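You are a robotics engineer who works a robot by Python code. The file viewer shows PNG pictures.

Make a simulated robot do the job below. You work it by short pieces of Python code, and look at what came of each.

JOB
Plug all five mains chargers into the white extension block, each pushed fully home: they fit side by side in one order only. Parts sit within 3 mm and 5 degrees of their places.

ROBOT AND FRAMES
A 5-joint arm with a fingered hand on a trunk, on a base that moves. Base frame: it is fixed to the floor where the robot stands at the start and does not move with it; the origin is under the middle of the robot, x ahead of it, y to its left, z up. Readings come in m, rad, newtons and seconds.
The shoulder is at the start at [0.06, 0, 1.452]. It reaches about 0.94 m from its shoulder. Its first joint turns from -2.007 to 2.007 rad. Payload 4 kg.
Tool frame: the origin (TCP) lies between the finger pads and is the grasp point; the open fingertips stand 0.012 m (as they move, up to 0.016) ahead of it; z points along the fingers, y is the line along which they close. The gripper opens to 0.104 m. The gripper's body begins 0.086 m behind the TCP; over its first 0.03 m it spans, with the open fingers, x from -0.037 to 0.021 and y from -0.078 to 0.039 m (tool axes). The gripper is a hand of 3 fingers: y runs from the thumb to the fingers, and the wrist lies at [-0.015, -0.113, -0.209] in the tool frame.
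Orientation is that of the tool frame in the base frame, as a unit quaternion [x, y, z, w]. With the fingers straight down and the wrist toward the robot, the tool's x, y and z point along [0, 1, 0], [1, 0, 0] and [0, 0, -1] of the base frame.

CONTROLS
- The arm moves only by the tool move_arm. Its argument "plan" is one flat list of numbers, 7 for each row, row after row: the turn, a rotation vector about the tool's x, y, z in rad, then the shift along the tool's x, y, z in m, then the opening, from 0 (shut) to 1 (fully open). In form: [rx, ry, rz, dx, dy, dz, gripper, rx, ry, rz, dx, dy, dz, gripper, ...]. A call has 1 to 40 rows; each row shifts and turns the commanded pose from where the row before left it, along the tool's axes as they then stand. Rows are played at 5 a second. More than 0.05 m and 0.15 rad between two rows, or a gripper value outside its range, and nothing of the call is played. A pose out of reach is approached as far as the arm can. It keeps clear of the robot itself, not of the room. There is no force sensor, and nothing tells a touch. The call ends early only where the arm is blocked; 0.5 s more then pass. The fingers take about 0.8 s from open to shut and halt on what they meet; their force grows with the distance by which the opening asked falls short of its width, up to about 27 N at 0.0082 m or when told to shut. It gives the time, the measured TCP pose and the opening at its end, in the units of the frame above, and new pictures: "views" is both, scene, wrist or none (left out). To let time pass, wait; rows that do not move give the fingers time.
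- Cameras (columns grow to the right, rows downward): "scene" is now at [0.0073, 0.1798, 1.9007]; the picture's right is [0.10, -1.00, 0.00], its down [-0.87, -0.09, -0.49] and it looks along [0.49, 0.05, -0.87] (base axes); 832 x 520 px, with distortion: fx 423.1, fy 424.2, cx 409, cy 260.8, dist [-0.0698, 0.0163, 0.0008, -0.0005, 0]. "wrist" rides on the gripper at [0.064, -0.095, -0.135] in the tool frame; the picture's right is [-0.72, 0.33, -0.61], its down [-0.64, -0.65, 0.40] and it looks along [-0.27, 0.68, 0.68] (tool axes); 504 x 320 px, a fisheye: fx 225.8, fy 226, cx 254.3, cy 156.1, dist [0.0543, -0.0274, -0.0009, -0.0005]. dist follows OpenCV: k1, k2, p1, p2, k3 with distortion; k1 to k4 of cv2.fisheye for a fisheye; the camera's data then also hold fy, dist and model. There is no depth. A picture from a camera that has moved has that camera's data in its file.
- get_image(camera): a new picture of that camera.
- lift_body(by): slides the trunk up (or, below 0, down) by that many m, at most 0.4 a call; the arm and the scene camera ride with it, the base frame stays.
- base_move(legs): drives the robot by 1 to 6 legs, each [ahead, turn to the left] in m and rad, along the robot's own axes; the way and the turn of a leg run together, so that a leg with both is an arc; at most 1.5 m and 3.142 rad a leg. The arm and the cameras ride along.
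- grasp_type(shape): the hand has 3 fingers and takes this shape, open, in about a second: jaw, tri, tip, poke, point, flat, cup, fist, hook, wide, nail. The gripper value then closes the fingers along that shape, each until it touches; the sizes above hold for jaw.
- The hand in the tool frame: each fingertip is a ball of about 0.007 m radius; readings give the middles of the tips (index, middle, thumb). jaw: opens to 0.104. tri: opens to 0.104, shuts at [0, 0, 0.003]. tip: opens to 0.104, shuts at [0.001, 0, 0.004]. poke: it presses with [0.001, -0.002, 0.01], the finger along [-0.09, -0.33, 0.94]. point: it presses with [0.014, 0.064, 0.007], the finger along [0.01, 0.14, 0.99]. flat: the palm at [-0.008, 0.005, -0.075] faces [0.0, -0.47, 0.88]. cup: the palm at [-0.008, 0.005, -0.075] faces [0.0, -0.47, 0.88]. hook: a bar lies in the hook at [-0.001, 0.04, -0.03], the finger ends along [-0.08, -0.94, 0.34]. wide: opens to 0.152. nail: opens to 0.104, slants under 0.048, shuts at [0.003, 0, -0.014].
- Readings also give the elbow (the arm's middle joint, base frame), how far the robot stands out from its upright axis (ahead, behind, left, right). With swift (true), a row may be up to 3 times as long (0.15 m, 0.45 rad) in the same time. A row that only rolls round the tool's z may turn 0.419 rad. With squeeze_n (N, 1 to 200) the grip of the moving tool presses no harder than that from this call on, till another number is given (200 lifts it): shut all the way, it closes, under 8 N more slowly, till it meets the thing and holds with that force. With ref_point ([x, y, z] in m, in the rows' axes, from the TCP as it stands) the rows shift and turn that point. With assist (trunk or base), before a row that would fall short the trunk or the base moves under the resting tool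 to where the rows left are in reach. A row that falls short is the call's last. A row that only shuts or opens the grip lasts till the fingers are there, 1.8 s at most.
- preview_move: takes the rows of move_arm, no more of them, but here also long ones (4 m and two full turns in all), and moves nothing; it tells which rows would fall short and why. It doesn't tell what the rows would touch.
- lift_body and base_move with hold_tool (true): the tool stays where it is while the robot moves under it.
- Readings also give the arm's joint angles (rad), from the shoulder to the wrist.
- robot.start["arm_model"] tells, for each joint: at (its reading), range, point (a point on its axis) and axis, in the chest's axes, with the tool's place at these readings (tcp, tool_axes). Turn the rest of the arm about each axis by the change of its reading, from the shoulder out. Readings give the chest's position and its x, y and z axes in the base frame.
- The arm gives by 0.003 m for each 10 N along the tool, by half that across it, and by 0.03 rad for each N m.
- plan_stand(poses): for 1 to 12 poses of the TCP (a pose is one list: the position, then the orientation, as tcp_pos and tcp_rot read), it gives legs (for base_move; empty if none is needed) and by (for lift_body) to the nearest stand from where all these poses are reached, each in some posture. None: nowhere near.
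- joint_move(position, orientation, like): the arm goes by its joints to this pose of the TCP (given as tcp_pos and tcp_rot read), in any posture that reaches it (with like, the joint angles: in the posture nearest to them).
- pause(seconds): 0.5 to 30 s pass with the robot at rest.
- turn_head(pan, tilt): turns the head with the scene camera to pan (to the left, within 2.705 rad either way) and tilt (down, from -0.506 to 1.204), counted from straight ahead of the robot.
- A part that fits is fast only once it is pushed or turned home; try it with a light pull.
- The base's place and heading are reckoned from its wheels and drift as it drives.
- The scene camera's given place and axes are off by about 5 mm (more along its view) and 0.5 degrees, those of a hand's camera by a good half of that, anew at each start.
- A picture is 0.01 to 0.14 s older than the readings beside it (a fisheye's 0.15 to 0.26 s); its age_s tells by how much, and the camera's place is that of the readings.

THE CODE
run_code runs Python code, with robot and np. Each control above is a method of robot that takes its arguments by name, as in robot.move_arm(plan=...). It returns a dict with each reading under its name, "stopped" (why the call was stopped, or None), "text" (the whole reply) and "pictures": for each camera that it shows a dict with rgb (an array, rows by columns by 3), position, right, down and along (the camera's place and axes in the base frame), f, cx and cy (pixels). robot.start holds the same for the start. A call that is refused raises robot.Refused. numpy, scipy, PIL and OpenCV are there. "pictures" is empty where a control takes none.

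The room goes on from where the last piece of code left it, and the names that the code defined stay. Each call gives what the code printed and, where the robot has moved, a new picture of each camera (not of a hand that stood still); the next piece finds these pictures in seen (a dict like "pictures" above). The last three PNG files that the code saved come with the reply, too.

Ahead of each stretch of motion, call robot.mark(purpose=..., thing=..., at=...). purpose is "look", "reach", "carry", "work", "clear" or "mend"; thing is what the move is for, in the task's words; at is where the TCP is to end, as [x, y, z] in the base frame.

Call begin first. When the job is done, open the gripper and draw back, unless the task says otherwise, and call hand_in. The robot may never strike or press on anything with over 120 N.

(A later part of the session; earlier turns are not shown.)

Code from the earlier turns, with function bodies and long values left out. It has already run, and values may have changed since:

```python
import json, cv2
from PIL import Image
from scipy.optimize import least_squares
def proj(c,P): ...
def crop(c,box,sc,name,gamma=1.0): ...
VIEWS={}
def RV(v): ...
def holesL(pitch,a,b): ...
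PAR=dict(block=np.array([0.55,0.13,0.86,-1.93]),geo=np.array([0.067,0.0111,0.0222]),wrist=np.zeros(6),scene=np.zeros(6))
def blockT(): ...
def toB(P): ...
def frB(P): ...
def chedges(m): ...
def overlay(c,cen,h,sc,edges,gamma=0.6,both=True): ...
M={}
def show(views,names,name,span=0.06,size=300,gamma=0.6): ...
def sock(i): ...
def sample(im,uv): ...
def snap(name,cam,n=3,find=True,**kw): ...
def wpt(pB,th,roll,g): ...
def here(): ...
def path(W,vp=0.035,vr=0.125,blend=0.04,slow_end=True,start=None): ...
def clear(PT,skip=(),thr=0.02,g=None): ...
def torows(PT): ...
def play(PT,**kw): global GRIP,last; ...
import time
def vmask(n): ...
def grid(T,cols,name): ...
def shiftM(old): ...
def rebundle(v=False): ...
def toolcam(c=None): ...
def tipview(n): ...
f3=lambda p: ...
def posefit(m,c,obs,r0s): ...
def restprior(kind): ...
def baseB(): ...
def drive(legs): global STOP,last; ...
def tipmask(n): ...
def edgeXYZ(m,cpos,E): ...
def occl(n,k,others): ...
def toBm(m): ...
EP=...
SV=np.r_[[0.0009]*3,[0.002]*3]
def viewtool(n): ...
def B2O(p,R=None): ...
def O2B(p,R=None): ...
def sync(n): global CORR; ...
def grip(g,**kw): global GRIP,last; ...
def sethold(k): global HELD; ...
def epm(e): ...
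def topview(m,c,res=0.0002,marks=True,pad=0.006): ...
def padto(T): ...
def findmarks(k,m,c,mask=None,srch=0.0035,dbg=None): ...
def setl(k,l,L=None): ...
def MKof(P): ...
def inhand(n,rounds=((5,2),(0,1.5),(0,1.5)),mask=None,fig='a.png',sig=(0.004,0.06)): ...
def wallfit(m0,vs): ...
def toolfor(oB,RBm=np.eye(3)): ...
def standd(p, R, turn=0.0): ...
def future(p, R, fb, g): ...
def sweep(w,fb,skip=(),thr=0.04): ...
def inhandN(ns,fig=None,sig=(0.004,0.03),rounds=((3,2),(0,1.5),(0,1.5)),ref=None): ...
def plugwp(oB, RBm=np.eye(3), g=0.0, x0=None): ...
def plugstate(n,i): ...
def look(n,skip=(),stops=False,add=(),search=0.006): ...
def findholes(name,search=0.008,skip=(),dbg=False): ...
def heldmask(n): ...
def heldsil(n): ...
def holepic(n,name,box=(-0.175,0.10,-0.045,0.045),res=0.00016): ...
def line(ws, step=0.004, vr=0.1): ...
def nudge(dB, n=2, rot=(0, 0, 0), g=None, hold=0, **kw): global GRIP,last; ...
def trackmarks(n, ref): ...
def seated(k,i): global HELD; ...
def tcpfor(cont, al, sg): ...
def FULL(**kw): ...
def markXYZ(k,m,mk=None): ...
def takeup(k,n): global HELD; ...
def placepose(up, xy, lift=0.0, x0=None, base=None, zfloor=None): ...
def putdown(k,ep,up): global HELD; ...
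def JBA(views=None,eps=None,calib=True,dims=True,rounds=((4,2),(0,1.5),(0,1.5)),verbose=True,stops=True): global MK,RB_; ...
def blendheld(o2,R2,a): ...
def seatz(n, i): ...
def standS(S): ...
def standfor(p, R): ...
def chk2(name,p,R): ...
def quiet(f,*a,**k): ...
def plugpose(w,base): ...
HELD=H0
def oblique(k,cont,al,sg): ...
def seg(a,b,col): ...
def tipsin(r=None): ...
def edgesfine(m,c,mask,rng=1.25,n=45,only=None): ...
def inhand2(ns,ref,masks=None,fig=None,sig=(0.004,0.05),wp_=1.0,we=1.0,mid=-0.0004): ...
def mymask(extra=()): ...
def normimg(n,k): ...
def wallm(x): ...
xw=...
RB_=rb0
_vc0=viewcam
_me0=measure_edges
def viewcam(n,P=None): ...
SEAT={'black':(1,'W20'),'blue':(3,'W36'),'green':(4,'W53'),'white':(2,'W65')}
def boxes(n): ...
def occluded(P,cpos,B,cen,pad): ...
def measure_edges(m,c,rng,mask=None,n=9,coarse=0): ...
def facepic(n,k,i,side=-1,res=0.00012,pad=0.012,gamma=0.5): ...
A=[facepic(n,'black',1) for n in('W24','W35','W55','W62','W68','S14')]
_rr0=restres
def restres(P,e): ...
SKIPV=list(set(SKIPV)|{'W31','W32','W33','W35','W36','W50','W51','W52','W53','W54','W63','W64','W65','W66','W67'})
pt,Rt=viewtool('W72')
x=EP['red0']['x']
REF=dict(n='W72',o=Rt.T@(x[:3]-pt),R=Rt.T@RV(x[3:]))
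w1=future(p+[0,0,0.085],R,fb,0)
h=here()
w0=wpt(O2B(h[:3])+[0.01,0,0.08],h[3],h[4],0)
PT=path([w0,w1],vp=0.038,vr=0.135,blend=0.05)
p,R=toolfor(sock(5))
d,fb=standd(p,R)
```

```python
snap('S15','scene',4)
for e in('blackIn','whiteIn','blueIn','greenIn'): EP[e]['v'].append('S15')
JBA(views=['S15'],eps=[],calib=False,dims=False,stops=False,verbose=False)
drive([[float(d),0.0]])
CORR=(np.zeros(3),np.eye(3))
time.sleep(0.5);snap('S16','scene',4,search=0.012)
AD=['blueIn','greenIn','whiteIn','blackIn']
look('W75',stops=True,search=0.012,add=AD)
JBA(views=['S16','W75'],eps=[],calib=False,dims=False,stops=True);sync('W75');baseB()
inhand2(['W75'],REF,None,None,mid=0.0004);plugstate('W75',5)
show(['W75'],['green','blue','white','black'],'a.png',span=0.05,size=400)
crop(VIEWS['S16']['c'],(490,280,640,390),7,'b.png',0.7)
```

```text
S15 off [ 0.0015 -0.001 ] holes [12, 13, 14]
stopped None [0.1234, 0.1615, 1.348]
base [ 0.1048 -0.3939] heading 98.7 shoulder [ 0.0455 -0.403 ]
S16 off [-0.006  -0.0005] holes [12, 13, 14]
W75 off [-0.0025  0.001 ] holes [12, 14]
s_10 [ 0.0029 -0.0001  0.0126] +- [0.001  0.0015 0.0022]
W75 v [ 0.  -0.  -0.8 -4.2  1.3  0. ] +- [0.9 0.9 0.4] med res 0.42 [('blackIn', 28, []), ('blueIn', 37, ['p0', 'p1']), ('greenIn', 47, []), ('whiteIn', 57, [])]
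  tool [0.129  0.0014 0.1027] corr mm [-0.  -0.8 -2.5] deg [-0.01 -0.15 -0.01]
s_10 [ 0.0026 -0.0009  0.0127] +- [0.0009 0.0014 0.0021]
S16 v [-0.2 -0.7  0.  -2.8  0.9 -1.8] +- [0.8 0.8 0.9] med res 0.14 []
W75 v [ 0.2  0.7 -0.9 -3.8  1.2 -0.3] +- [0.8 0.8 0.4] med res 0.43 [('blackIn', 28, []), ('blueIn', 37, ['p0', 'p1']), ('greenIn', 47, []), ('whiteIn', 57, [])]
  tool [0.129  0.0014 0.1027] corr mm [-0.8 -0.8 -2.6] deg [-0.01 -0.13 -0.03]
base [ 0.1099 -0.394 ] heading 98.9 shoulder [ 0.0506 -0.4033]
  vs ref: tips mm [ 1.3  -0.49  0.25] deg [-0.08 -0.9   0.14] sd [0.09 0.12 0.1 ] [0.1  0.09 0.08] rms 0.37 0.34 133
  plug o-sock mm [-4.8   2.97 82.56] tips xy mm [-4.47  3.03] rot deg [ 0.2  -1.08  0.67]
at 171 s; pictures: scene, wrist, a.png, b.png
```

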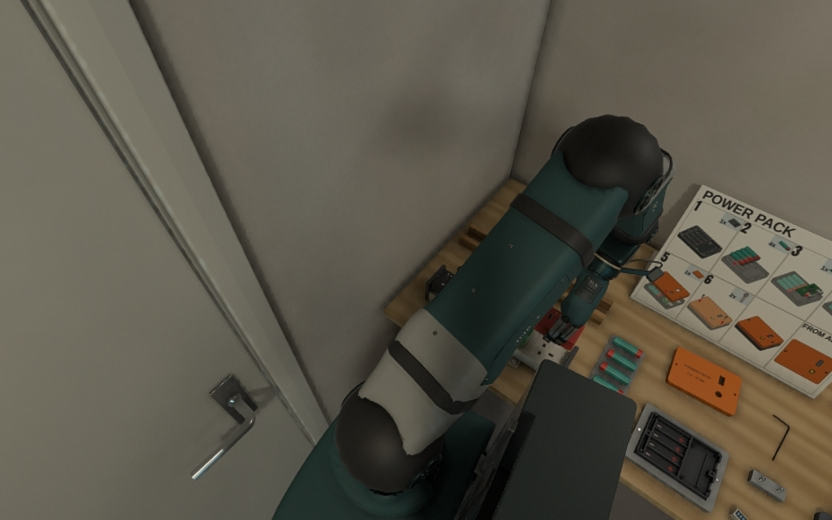

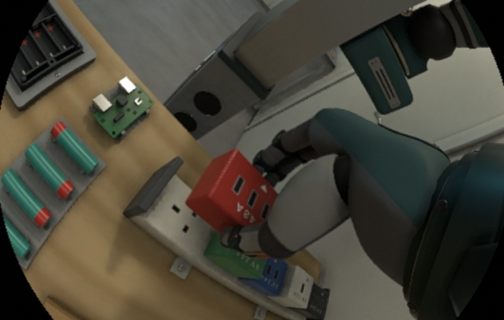

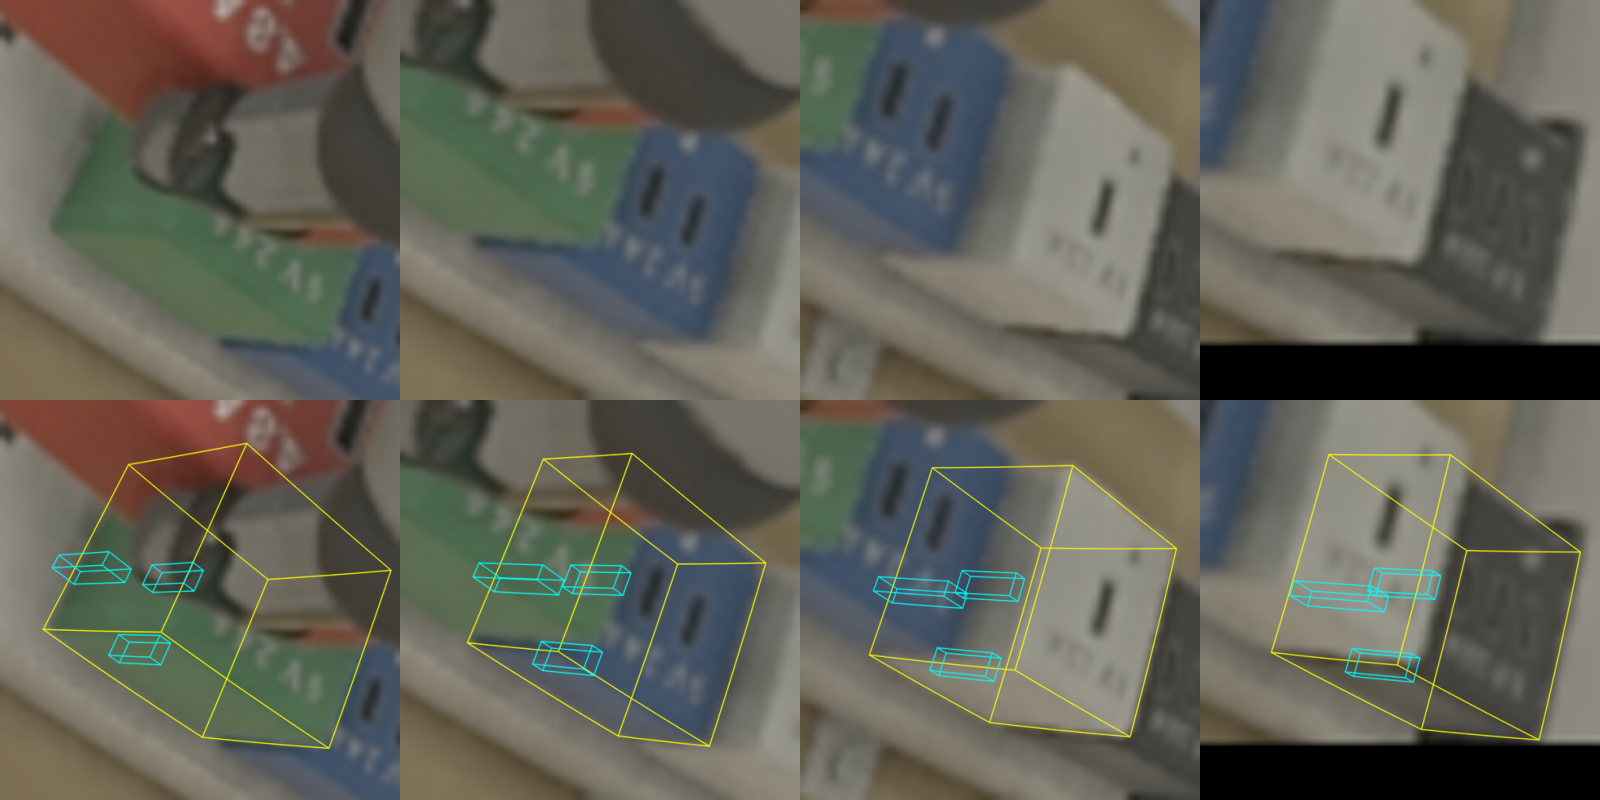

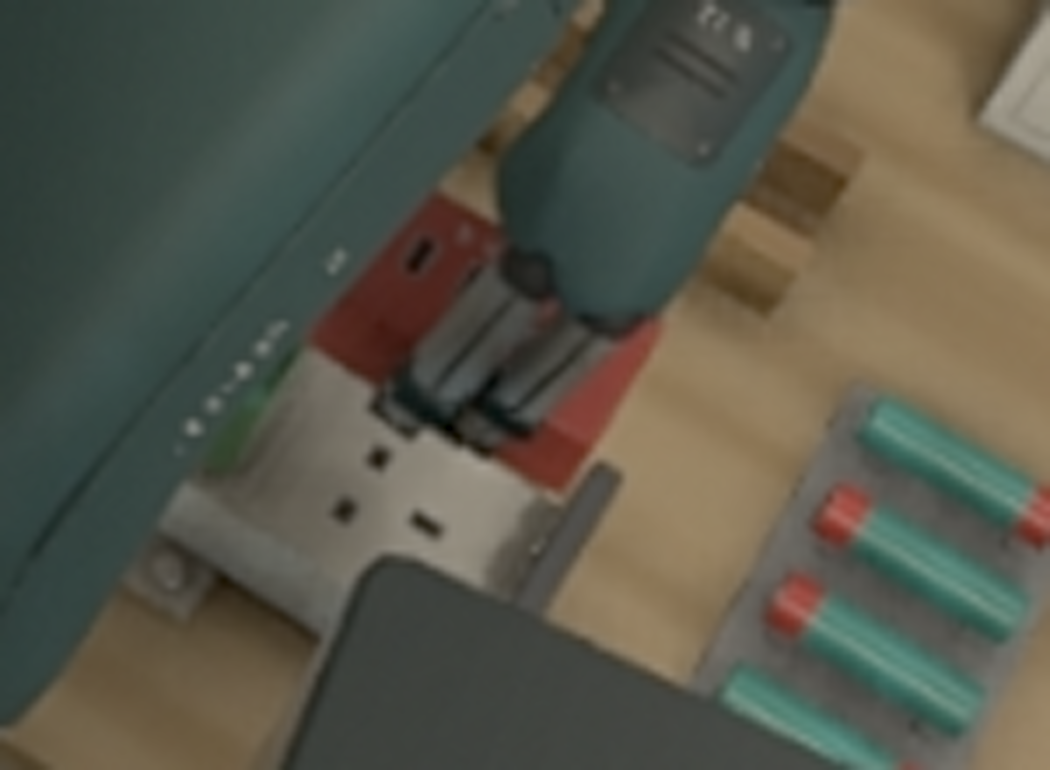

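```python
def wallobs(n,x,rng=1.5):
    global RB_
    rb=RB_;RB_=0.0005;c=_vc0(n);m=wallm(x);ob=_me0(m,c,rng,vmask(n),21,0)
    if len(ob[0]):
        P,_=edgeXYZ(m,c['position'],ob[0]);o,R=blockT();Pb=(P-o)@R
        B=[(np.array([-0.156,-0.0325,-0.035]),np.array([0.1725,0.0325,0.0]))]
        ok=~occluded(P,c['position'],B,m['o']+[0,0,0.05],0.0005)&(Pb[:,2]>-0.03);ob=tuple(a[ok] for a in ob)
    RB_=rb;return ob
def wallres(c,ob,x):
    global RB_
    if len(ob[0])==0: return np.zeros(0)
    rb=RB_;RB_=0.0005;E,tg,N,w=ob;r=((proj(c,edgeXYZ(wallm(x),c['position'],E)[0])-tg)*N).sum(1)*w/0.5;RB_=rb;return r
VW=['W40','W41','W48','W49','W56','W59','S8','S9','S13','S15','S16','W75']
for it in range(3):
    OBW=[(viewcam(n),wallobs(n,xw)) for n in VW]
    so=least_squares(lambda x:np.concatenate([wallres(c,ob,x) for c,ob in OBW]),xw,x_scale=0.001,loss='cauchy');xw=so.x
print('wall',xw.round(4),[(n,len(ob[0]),np.median(abs(wallres(c,ob,xw))).round(2)) for n,(c,ob) in zip(VW,OBW) if len(ob[0])])
def loc(n,eps,fig=None):
    V=VIEWS[n]
    for it in range(3):
        c=viewcam(n);OB=[]
        for e in eps:
            k=EP[e]['k'];m=dict(M[k]);m['o']=frB(EP[e]['x'][:3]);m['R']=blockT()[1]@RV(EP[e]['x'][3:]);ob=measure_edges(m,c,1.5,vmask(n),n=15);OB.append((k,m,ob,findmarks(k,m,c,vmask(n))))
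        ow=wallobs(n,xw);hk=[k for k in V['pts'] if k[0]=='h'];H=holesL(*PAR['geo'])@blockT()[1].T+blockT()[0]
        def res(v):
            c=_vc0(n,{**PAR,'v_'+n:v});o=[wallres(c,ow,xw),v/SV/1.5]
            if hk: o.append(((proj(c,H[[int(k[1:]) for k in hk]])-np.array([V['pts'][k] for k in hk]))/0.1).ravel())
            for k,m,ob,mk in OB:
                if len(ob[0]): o.append(((proj(c,edgeXYZ(m,c['position'],ob[0])[0])-ob[1])*ob[2]).sum(1)*ob[3]/0.7)
                if mk: D=markXYZ(k,m);o.append(((proj(c,np.array([D[a] for a in mk])@m['R'].T+m['o'])-np.array(list(mk.values())))/0.15).ravel())
            return np.concatenate(o)
        so=least_squares(res,PAR['v_'+n],x_scale=SV,loss='cauchy',f_scale=1.5);PAR['v_'+n]=so.x
    print('  loc',n,'v',(so.x*1000).round(1),'wall pts',len(ow[0]),'holes',hk,[(k,len(ob[0]),list(mk)) for k,m,ob,mk in OB]);sync(n)
    if fig:
        c=viewcam(n);mh=dict(M['red']);pt,Rt=viewtool(n);mh['o']=frB(pt+Rt@HELD['o']);mh['R']=blockT()[1]@Rt@HELD['R'];cen=proj(c,frB(np.array([0.14,0,0.02])))
        im=overlay(c,cen,90,5,chedges(wallm(xw))[:12]+chedges(mh)[:12]+chedges(M['green'])[:12],0.6);h=im.shape[0]//2;Image.fromarray(np.hstack([im[:h],im[h:]])).save(fig)
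loc('W75',AD,'a.png');plugstate('W75',5)
inhand2(['W74','W75'],REF,None,None,mid=0.0004);plugstate('W75',5)
wh=plugwp(sock(5)+[-0.001,0,0.052]);PT=path([wh],vp=0.014);clear(PT,thr=0.03);print(robot.preview_move(plan=torows(PT))['text'])
```

```text
wall [0.173  0.0094 0.0684 0.     0.0293] [('W40', 70, np.float64(0.53)), ('W41', 34, np.float64(0.31)), ('W48', 42, np.float64(0.21)), ('W49', 38, np.float64(0.25)), ('W56', 21, np.float64(0.39)), ('W59', 84, np.float64(0.34)), ('S8', 52, np.float64(0.15)), ('S9', 125, np.float64(0.37)), ('S13', 105, np.float64(0.23)), ('S15', 119, np.float64(0.32)), ('S16', 52, np.float64(0.21)), ('W75', 145, np.float64(0.39))]
  loc W75 v [ 0.6  1.  -0.1 -6.4  1.7  0.6] wall pts 144 holes ['h12', 'h14'] [('blue', 62, ['p0', 'p1']), ('green', 79, []), ('white', 94, []), ('black', 47, [])]
  tool [0.1291 0.0016 0.1032] corr mm [-0.8 -0.6 -2. ] deg [ 0.02 -0.28  0.02]
  plug o-sock mm [-4.71  3.15 83.13] tips xy mm [-4.33  3.22] rot deg [ 0.23 -1.23  0.72]
  vs ref: tips mm [ 1.15 -0.43  0.34] deg [-0.06 -0.6  -0.21] sd [0.09 0.12 0.1 ] [0.09 0.08 0.07] rms 0.29 0.25 266
  plug o-sock mm [-4.77  3.2  83.22] tips xy mm [-4.48  3.28] rot deg [ 0.24 -0.93  0.37]
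  plug at [0.1305 0.     0.052 ] q [1.91 0.88 1.63 1.3  2.89] err 0.0 mm rot(block) deg [-0.07 -0.34  0.33]
  rows 4 max ik err 0.0 mm clear: {'block': (29, 'pin', 3), 'endR': (21, 'body', 3), 'green': (8, 'body', 3)}
every row is in reach
fingertips at the last pose, as now bent (base frame): [[0.451, -0.001, 0.955], [0.457, 0.015, 0.958], [0.507, -0.016, 0.957]]
at 171 s; pictures: scene, wrist, a.png
```

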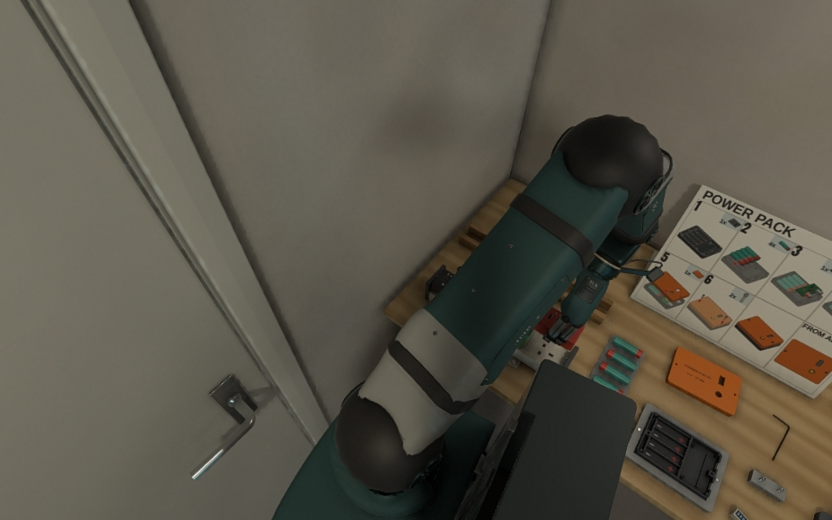

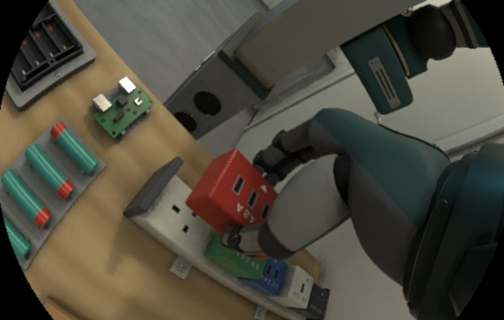

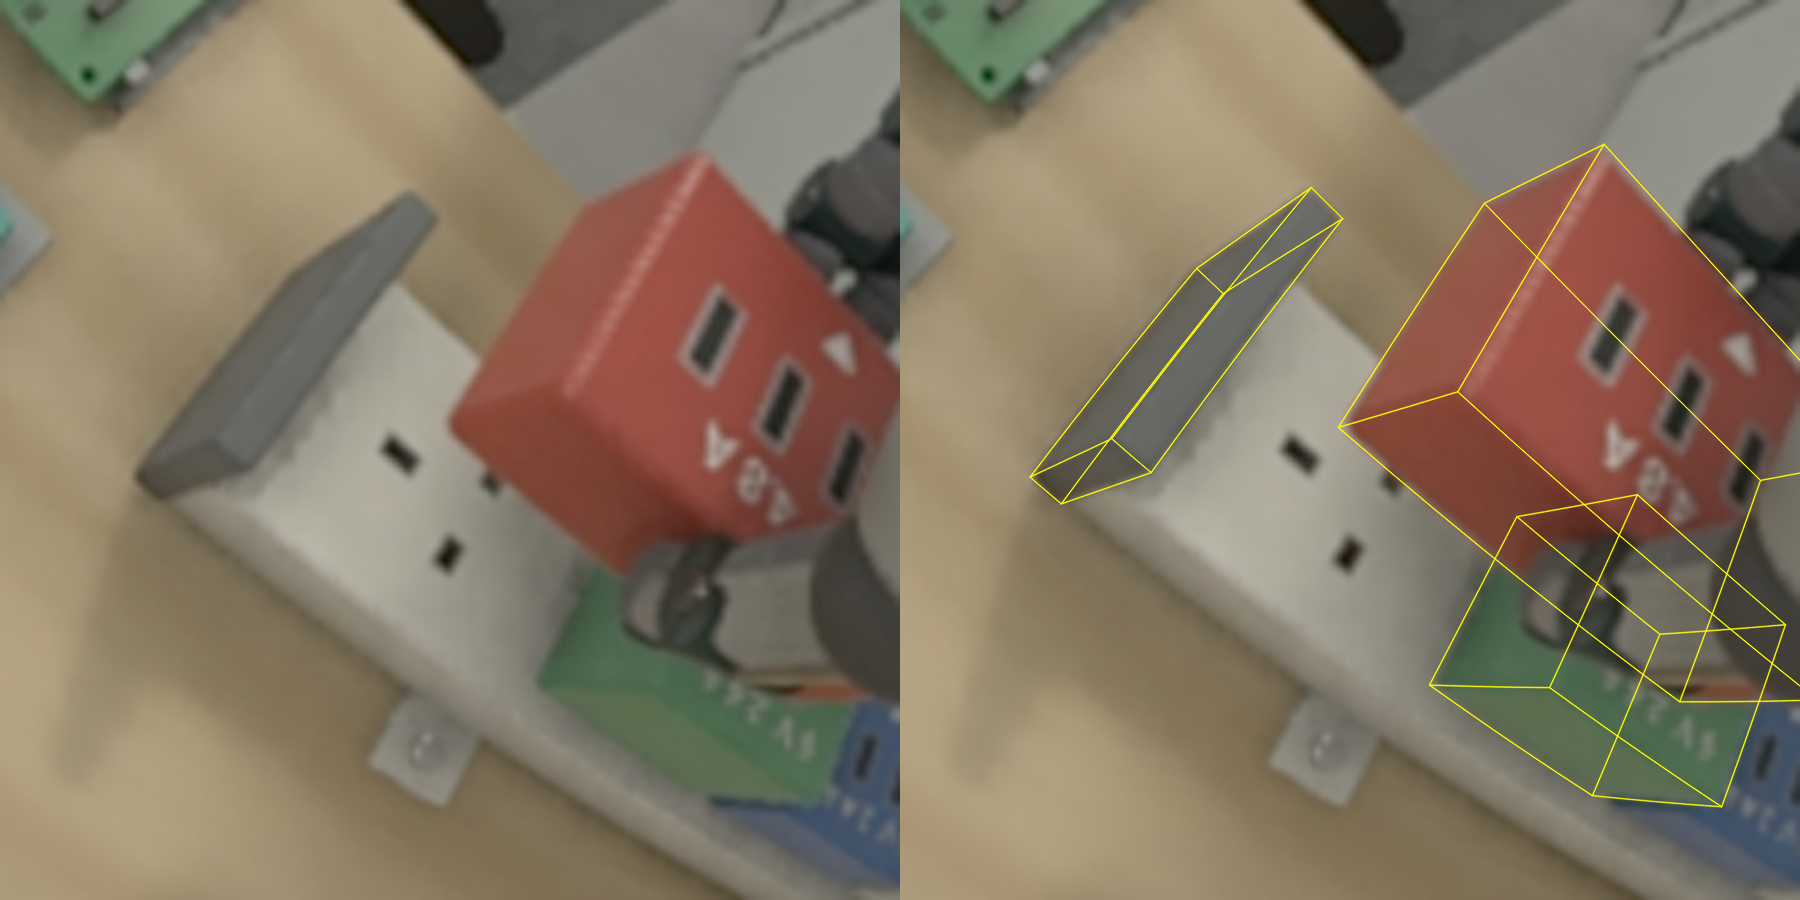

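```python
play(PT)
look('W76',add=AD);loc('W76',AD,'a.png')
inhand2(['W74','W75','W76'],REF,None,None,mid=0.0004);plugstate('W76',5)
def scenecheck(sn,wn,fig):
    snap(sn,'scene',4);JBA(views=[sn],eps=[],calib=False,dims=False,stops=False,verbose=False)
    c=viewcam(sn);mh=dict(M['red']);pt,Rt=viewtool(wn);mh['o']=frB(pt+Rt@HELD['o']);mh['R']=blockT()[1]@Rt@HELD['R'];cen=proj(c,frB(np.array([0.14,0,0.03])))
    im=overlay(c,cen,36,12,chedges(wallm(xw))[:12]+chedges(mh),0.6);h=im.shape[0]//2;Image.fromarray(np.hstack([im[:h],im[h:]])).save(fig)
scenecheck('S17','W76','b.png')
```

```text
t 172.3 tcpB [ 0.1325 -0.0033  0.0714] miss mm (tcp, fk) [-1.5  1.2 -0.6] [ 0.1 -0.   0.3] rot deg [-0.   0.1  0.1] w 0.0379 q [1.915 0.88  1.628 1.299 2.896] chest z 1.2457
W76 off [-0.002   0.0005] holes [12, 14]
W76 v [ 0.5 -1.7 -0.2 -1.8 -0.2  0.5] +- [0.4 0.2 0.4] med res 0.51 [('blackIn', 18, []), ('blueIn', 41, ['t', 'p0', 'p1']), ('greenIn', 44, []), ('whiteIn', 56, [])]
  tool [ 0.1343 -0.0011  0.0723] corr mm [ 0.4 -0.4 -2. ] deg [-0.06 -0.04  0.02]
  loc W76 v [ 0.8 -1.7  0.3 -3.2  1.2  1. ] wall pts 146 holes ['h12', 'h14'] [('blue', 67, ['t', 'p0', 'p1']), ('green', 73, []), ('white', 93, []), ('black', 30, [])]
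  tool [ 0.1344 -0.001   0.0727] corr mm [ 0.6 -0.2 -1.6] deg [-0.11 -0.14  0.05]
  vs ref: tips mm [ 1.19 -0.46  0.32] deg [-0.09 -0.69 -0.1 ] sd [0.09 0.11 0.1 ] [0.09 0.08 0.07] rms 0.23 0.21 399
  plug o-sock mm [ 0.4   0.46 52.72] tips xy mm [0.51 0.38] rot deg [-0.27 -0.35  0.34]
S17 off [-0.0035  0.    ] holes [13]
at 172 s; pictures: scene, wrist, a.png, b.png
```

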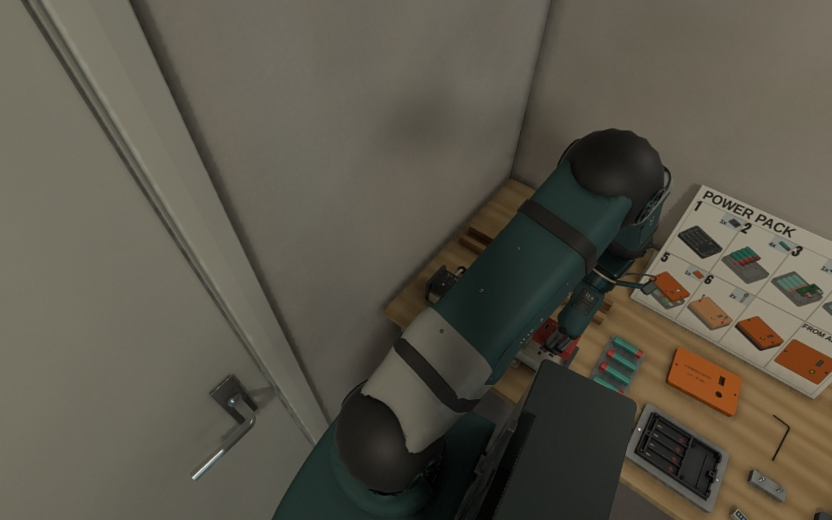

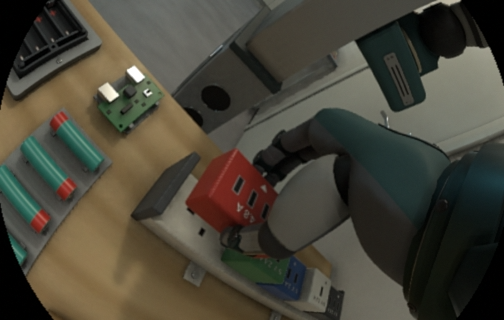

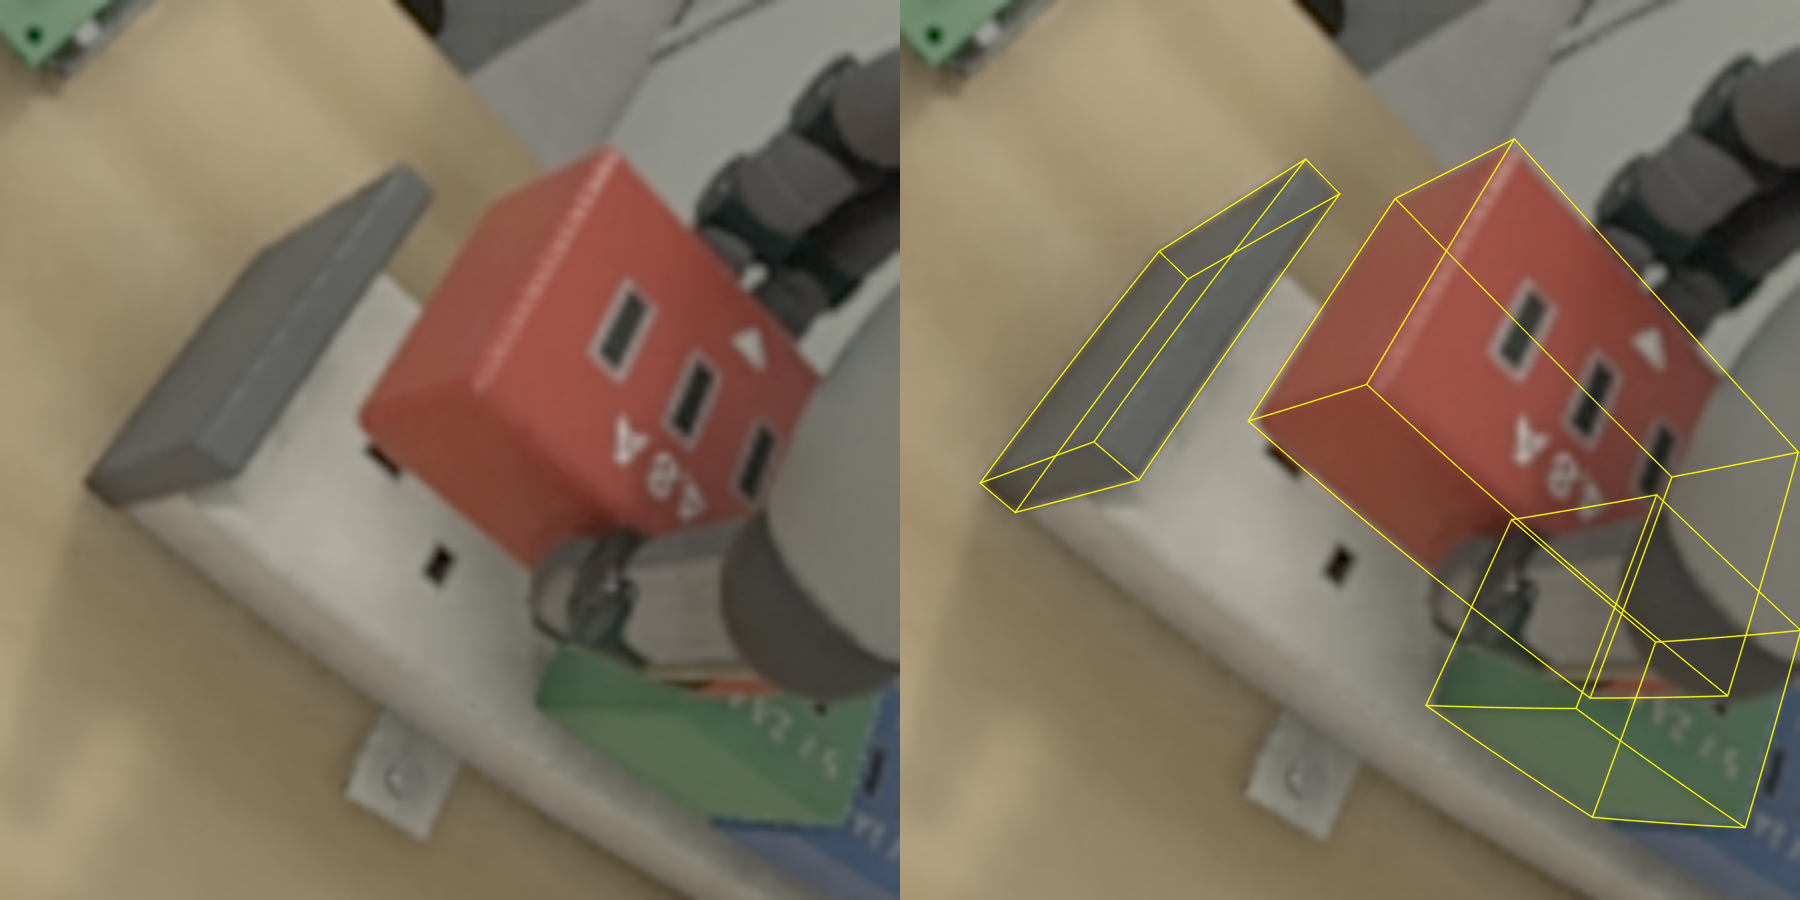

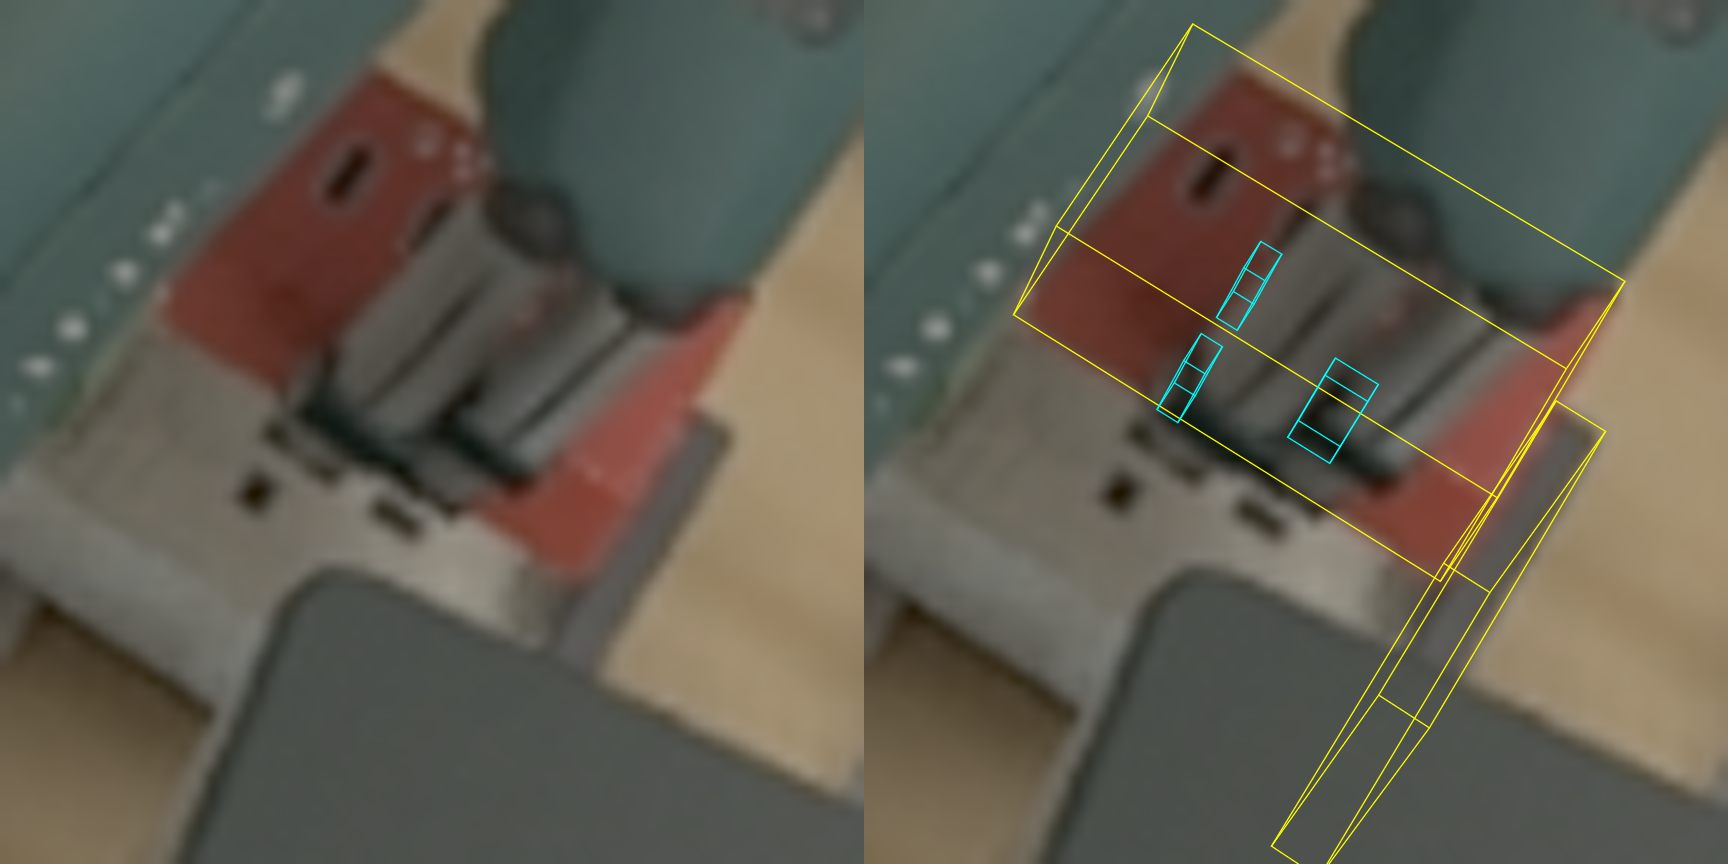

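```python
import matplotlib
```

```text
Traceback (most recent call last):
  File "code134", line 1, in <module>
    import matplotlib
ModuleNotFoundError: No module named 'matplotlib'
at 172 s; pictures: none, as the robot has not moved
```

```python
def prof(n,p0,ax,half=0.012,along=(0,1,0),al=0.006):
    c=viewcam(n);s=np.arange(-half,half+1e-9,0.0005);o,R=blockT();out=0
    for t in np.linspace(-al,al,7):
        P=np.array(p0)+s[:,None]*np.array(ax)+t*np.array(along);out=out+sample(c['rgb'].astype(np.float32),proj(c,P@R.T+o))
    return s,out/7
def edgepos(s,I,lo,hi):
    g=np.linalg.norm(np.gradient(I,axis=0),axis=1);k=(s>=lo)&(s<=hi);w=np.clip(g-0.5*g[k].max(),0,None)*k;return (w*s).sum()/w.sum()*1000
def scenegap(sn,wn):
    pt,Rt=viewtool(wn);o=pt+Rt@HELD['o'];R=Rt@HELD['R'];m=M['red'];print('cam',toB(viewcam(sn)['position']))
    s,I=prof(sn,(xw[0]+xw[1],0.005,xw[4]),(1,0,0),al=0.012);print('wall outer edge off',edgepos(s,I,-0.004,0.004).round(2))
    s,I=prof(sn,(xw[0]+xw[1]/2,xw[2]/2,xw[4]),(0,1,0),along=(1,0,0),al=0.002);print('wall far end off v',edgepos(s,I,-0.005,0.005).round(2))
    for y in(0.012,-0.012):
        s,I=prof(sn,o+R@[m['r'],y,m['h']-0.001],(1,0,0));print('red right edge off',y,edgepos(s,I,-0.004,0.004).round(2))
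    s,I=prof(sn,o+R@[0.03,-m['w']/2,0.001],(0,1,0),along=(1,0,0),al=0.004);print('red front bottom edge off v',edgepos(s,I,-0.005,0.005).round(2))
    s,I=prof(sn,o+R@[-0.03,-m['w']/2,0.001],(0,1,0),along=(1,0,0),al=0.004);print('red front bottom edge off v',edgepos(s,I,-0.005,0.005).round(2))
    def dark(p0,ax,along,al,hw):
        s,I=prof(sn,p0,ax,half=hw,along=along,al=al);g=I.mean(1);w=np.clip(0.5*(g.max()+g.min())-g,0,None);return round((w*s).sum()/w.sum()*1000,2)
    p=o+R@markXYZ('red',m)['p0'];print('port p0 off u,v',dark(p,(1,0,0),(0,1,0),0.003,0.005),dark(p,(0,1,0),(1,0,0),0.001,0.011))
    H=holesL(*PAR['geo'])
    for i in(13,14): print('hole',i,'off u,v',dark(H[i],(1,0,0),(0,1,0),0.001,0.008),dark(H[i],(0,1,0),(1,0,0),0.001,0.007))
scenegap('S16','W75');scenegap('S17','W76')
```

```text
cam [ 0.1473 -0.4921  0.8155]
wall outer edge off 0.14
wall far end off v -0.27
red right edge off 0.012 1.74
red right edge off -0.012 2.71
red front bottom edge off v -1.25
red front bottom edge off v -0.04
port p0 off u,v 2.12 -0.43
hole 13 off u,v -0.06 -0.03
hole 14 off u,v -0.33 -0.04
cam [ 0.1465 -0.4922  0.8156]
wall outer edge off 0.12
wall far end off v -0.33
red right edge off 0.012 0.51
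red right edge off -0.012 1.18
red front bottom edge off v -0.68
red front bottom edge off v -1.03
port p0 off u,v 0.39 -1.35
hole 13 off u,v -0.04 0.03
hole 14 off u,v -0.41 2.43
at 172 s; pictures: none, as the robot has not moved
```

```python
robot.mark(purpose="work",thing="red charger",at=[float(x) for x in B2O(toolfor(sock(5))[0])])
PT=line([plugwp(sock(5)+[-0.0012,0.0002,0.040]),plugwp(sock(5)+[-0.0011,0.0002,0.0262])],0.007);clear(PT,thr=0.02)
play(PT)
look('W77',add=AD);loc('W77',AD,'a.png')
plugstate('W77',5)
inhand2(['W77'],REF,None,None,mid=0.0004);plugstate('W77',5)
scenecheck('S18','W77','b.png');scenegap('S18','W77')
```

```text
plug at [0.1303 0.0002 0.04  ] q [1.91 0.9  1.63 1.27 2.9 ] err 0.0 mm rot(block) deg [-0.09 -0.47  0.46]
  plug at [0.1304 0.0002 0.0262] q [1.91 0.94 1.61 1.25 2.9 ] err 0.0 mm rot(block) deg [-0.09 -0.46  0.46]
  rows 4 max ik err 0.0 mm clear: {'block': (3, 'pin', 3), 'endR': (1, 'body', 3), 'green': (3, 'body', 1)}
  t 173.4 tcpB [ 0.1315 -0.0018  0.045 ] miss mm (tcp, fk) [ 0.1  1.4 -1.3] [ 0.8  0.8 -0.7] rot deg [-0.1 -0.1 -0. ] w 0.0382 q [1.911 0.939 1.609 1.258 2.897] chest z 1.2451
W77 off [ 0.002  -0.0045] holes []
W77 v [-0.3 -1.5 -1.3 -0.5 -0.2 -2.3] +- [0.4 0.5 0.5] med res 0.43 [('blackIn', 13, []), ('blueIn', 41, ['t', 'p0', 'p1']), ('greenIn', 44, []), ('whiteIn', 57, [])]
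  tool [ 0.1324 -0.0023  0.0456] corr mm [ 1.2 -1.7 -1.5] deg [-0.11 -0.   -0.19]
  loc W77 v [ 0.2 -2.7 -0.4 -1.1  2.1 -1.3] wall pts 138 holes [] [('blue', 68, ['t', 'p0', 'p1']), ('green', 73, []), ('white', 94, []), ('black', 23, [])]
  tool [ 0.1337 -0.0017  0.0465] corr mm [ 2.5 -1.  -0.6] deg [-0.22 -0.08 -0.13]
  plug o-sock mm [-0.33 -0.27 26.47] tips xy mm [-0.22 -0.38] rot deg [-0.33 -0.33  0.35]
  vs ref: tips mm [ 1.46 -0.54  0.16] deg [-0.11 -0.93 -0.18] sd [0.09 0.13 0.11] [0.1  0.09 0.08] rms 0.38 0.42 132
  plug o-sock mm [-0.13 -0.35 26.31] tips xy mm [ 0.05 -0.46] rot deg [-0.36 -0.57  0.26]
S18 off [0.008  0.0015] holes []
cam [ 0.1456 -0.4922  0.8156]
wall outer edge off -3.55
wall far end off v -1.01
red right edge off 0.012 -1.86
red right edge off -0.012 -2.72
red front bottom edge off v -0.5
red front bottom edge off v -0.24
port p0 off u,v -3.58 -6.74
hole 13 off u,v 2.86 2.78
hole 14 off u,v 0.58 1.82
at 173 s; pictures: scene, wrist, a.png, b.png
```

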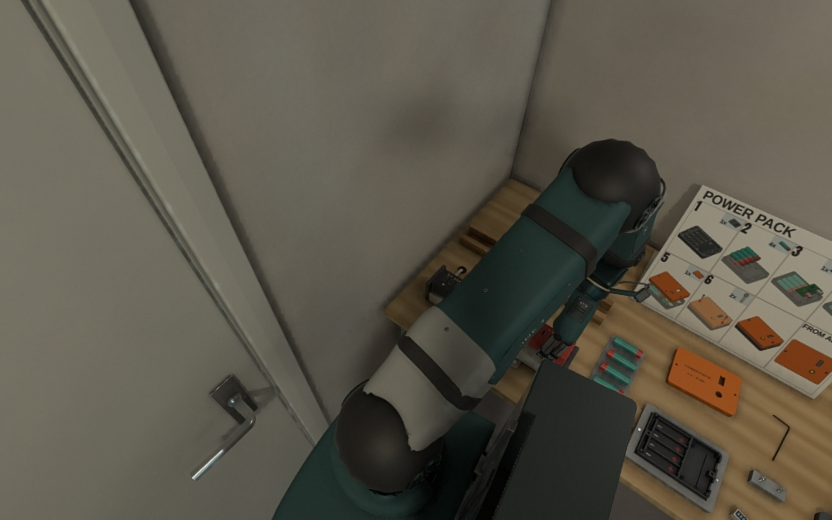

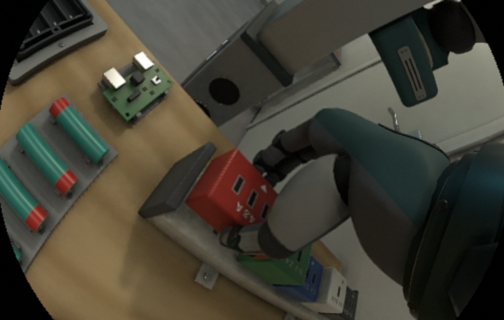

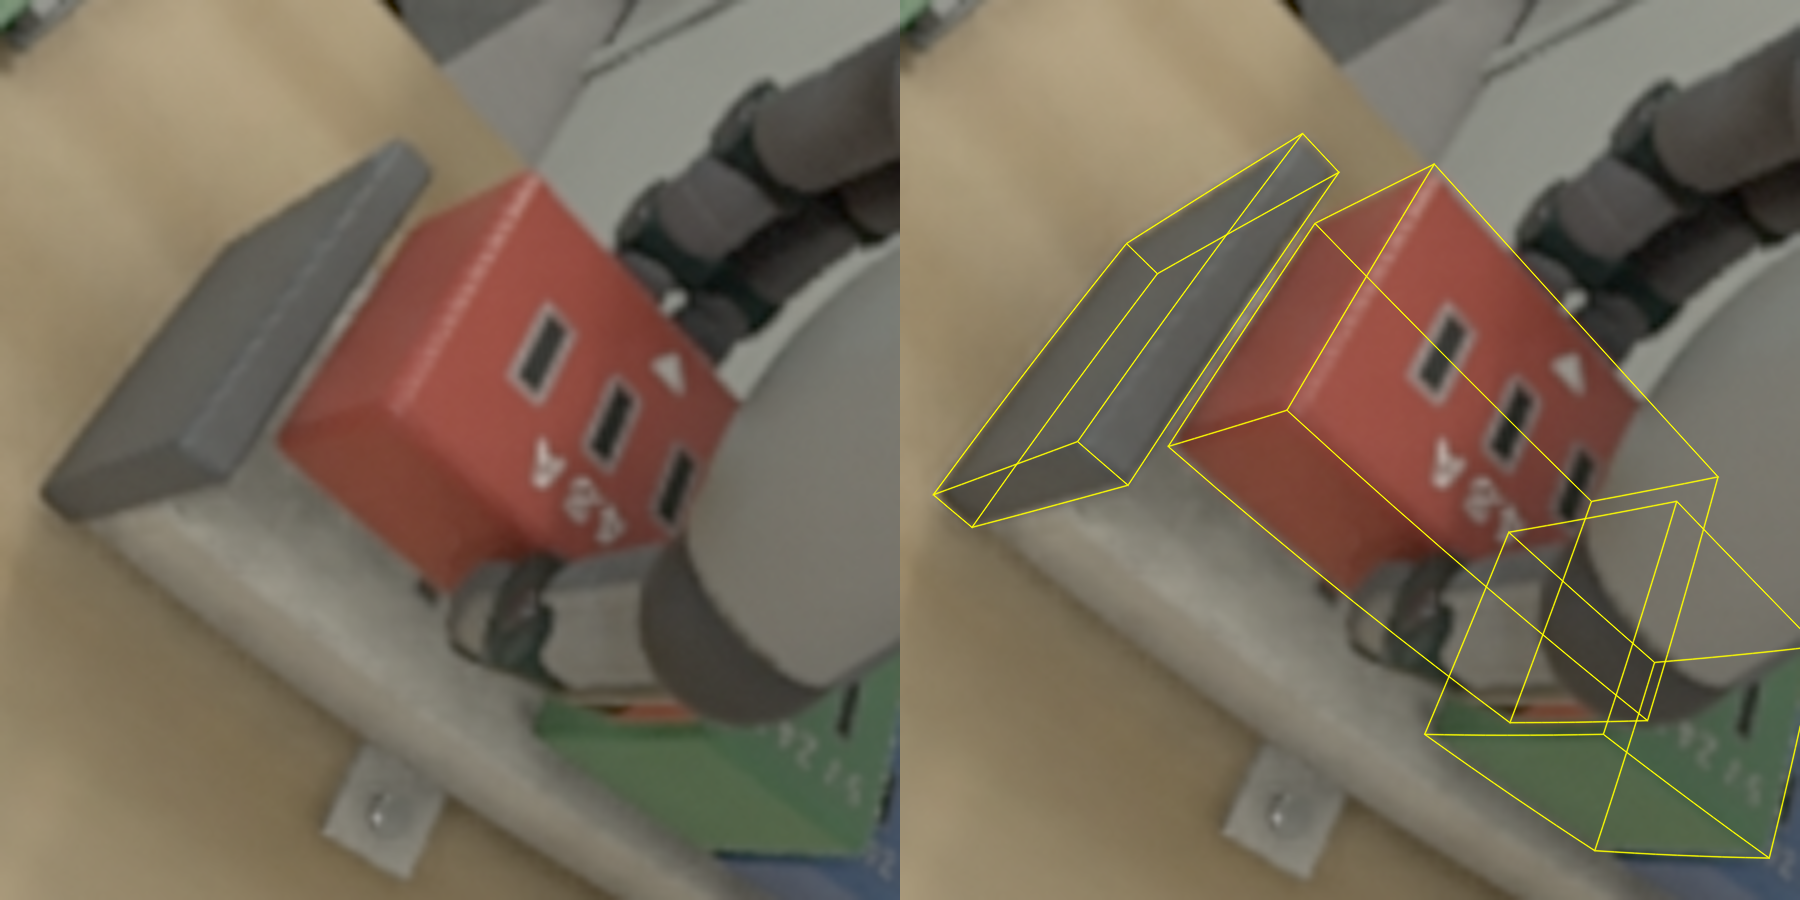

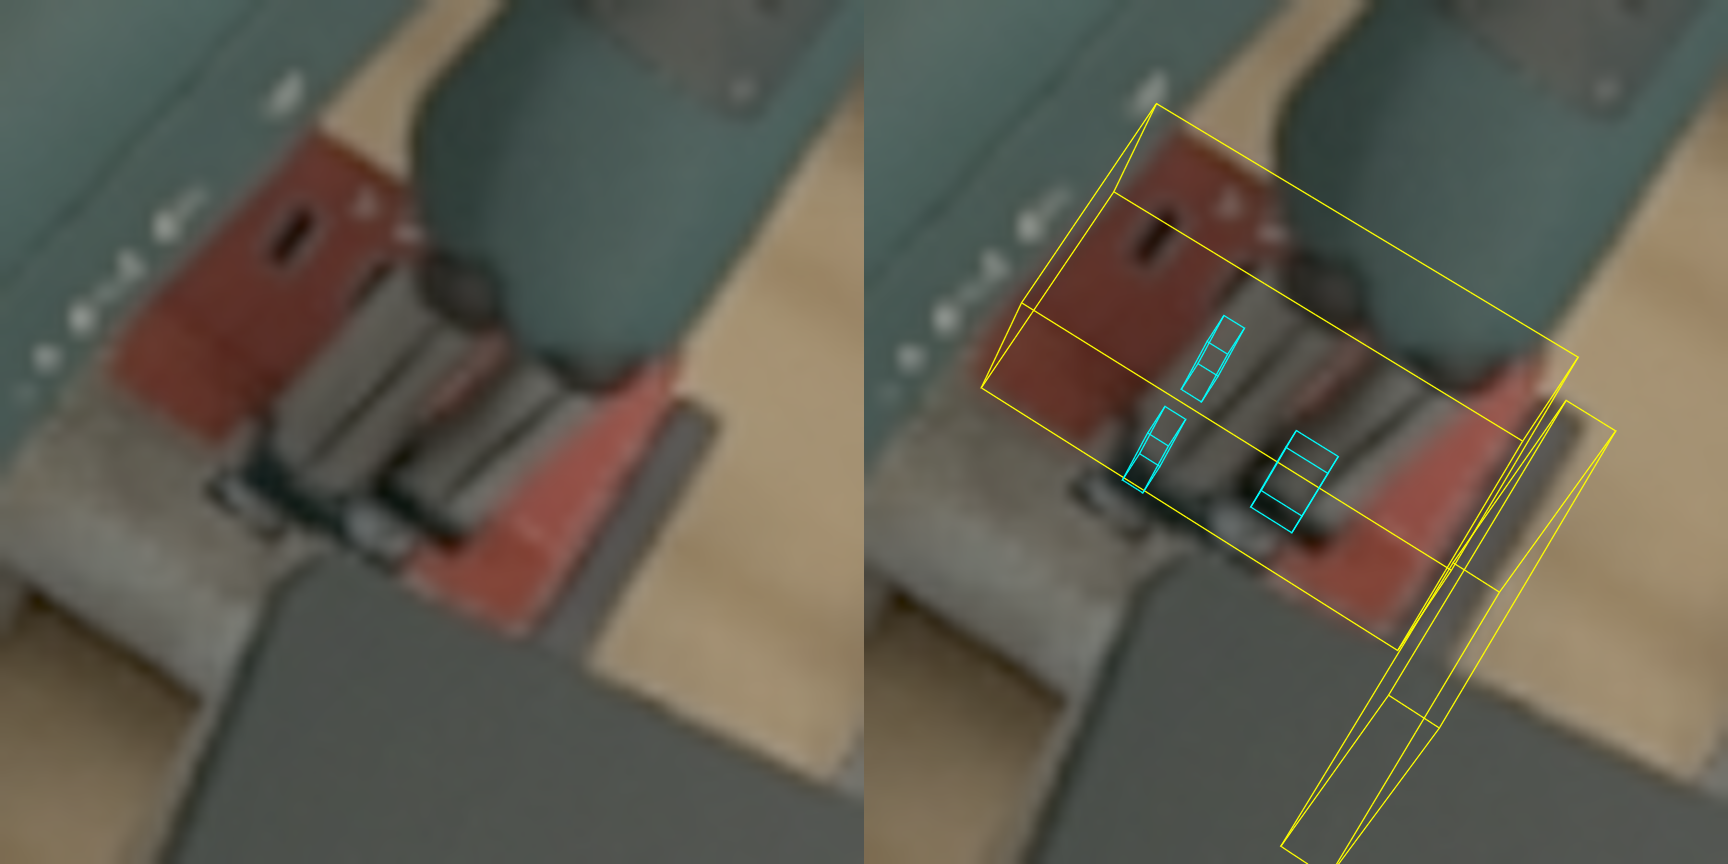

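```python
SKIPV+=['S18']
REF2=dict(n='W77',o=HELD['o'].copy(),R=HELD['R'].copy())
nudge([0,0.0004,-0.0082],n=3)
look('W78',add=AD);loc('W78',AD)
inhand2(['W78'],REF2,None,None,we=0.3,mid=0.0004);plugstate('W78',5)
```

```text
moved fk mm [-1.  -0.9 -6.9] tcp [ 0.1336 -0.0032  0.0382] w 0.0382 None
W78 off [ 0.0025 -0.0035] holes []
W78 v [-0.5 -0.4 -0.   0.7  0.5 -0.9] +- [0.4 0.6 0.5] med res 0.47 [('blackIn', 14, []), ('blueIn', 41, []), ('greenIn', 45, []), ('whiteIn', 56, [])]
  tool [ 0.1312 -0.0023  0.0389] corr mm [ 1.  -0.7 -1.2] deg [ 0.1   0.03 -0.18]
  loc W78 v [-0.  -2.5  1.5 -0.8  3.   0.3] wall pts 127 holes [] [('blue', 68, []), ('green', 74, []), ('white', 94, []), ('black', 24, [])]
  tool [ 0.1334 -0.0014  0.0404] corr mm [3.2 0.2 0.2] deg [-0.   -0.1  -0.11]
  vs ref: tips mm [ 0.05 -0.08 -0.06] deg [-0.02  0.28 -0.6 ] sd [0.17 0.18 0.16] [0.1  0.13 0.07] rms 0.22 0.29 132
  plug o-sock mm [-0.27 -0.07 20.13] tips xy mm [-0.16 -0.18] rot deg [-0.34 -0.36 -0.3 ]
at 174 s; pictures: scene, wrist
```

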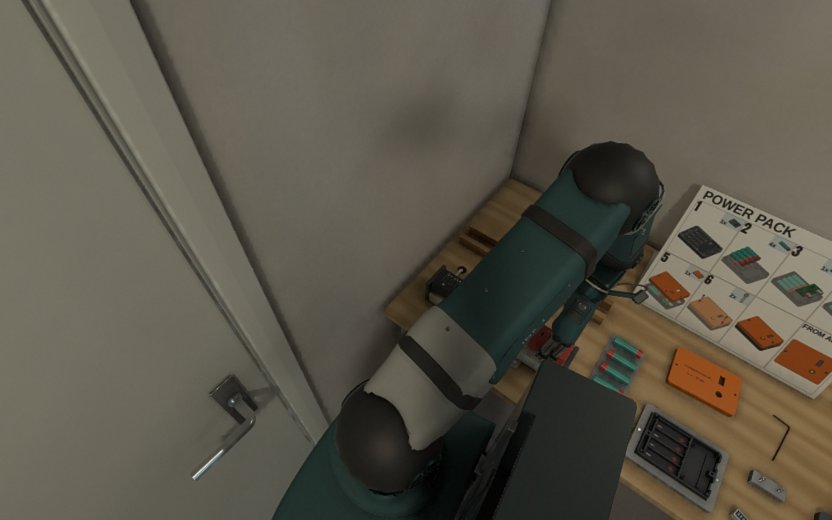

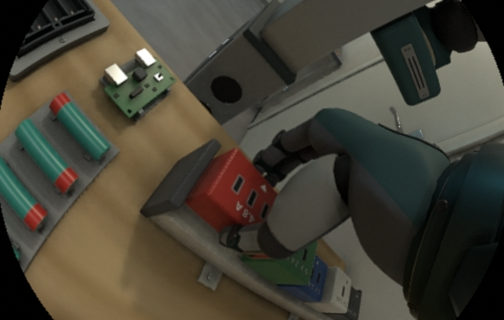

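```python
nudge([0,0,-0.009],n=3)
look('W79',add=AD);loc('W79',AD)
inhand2(['W79'],REF2,None,None,we=0.3,mid=0.0004);plugstate('W79',5)
```

```text
moved fk mm [ 0.8  0.7 -8.2] tcp [ 0.1348 -0.0027  0.031 ] w 0.0382 None
W79 off [-0.004 -0.006] holes []
W79 v [-0.3 -1.  -0.9 -1.6 -0.  -1.7] +- [0.3 0.5 0.4] med res 0.42 [('blackIn', 13, []), ('blueIn', 40, []), ('greenIn', 41, ['p0']), ('whiteIn', 57, [])]
  tool [ 0.1324 -0.0025  0.0305] corr mm [ 1.3 -1.5 -1.5] deg [-0.05  0.   -0.18]
  loc W79 v [ 0.6 -2.3  0.  -2.4  2.5  0.4] wall pts 123 holes [] [('blue', 67, []), ('green', 69, ['p0']), ('white', 92, []), ('black', 20, [])]
  tool [ 0.1337 -0.0016  0.0314] corr mm [ 2.6 -0.7 -0.5] deg [-0.17 -0.1  -0.06]
  vs ref: tips mm [-0.44 -0.08  0.3 ] deg [ 0.01  1.   -0.5 ] sd [0.18 0.18 0.17] [0.1  0.14 0.07] rms 0.22 0.21 86
  plug o-sock mm [-0.31 -0.37 11.53] tips xy mm [-0.44 -0.46] rot deg [-0.3   0.4  -0.17]
at 175 s; pictures: scene, wrist
```

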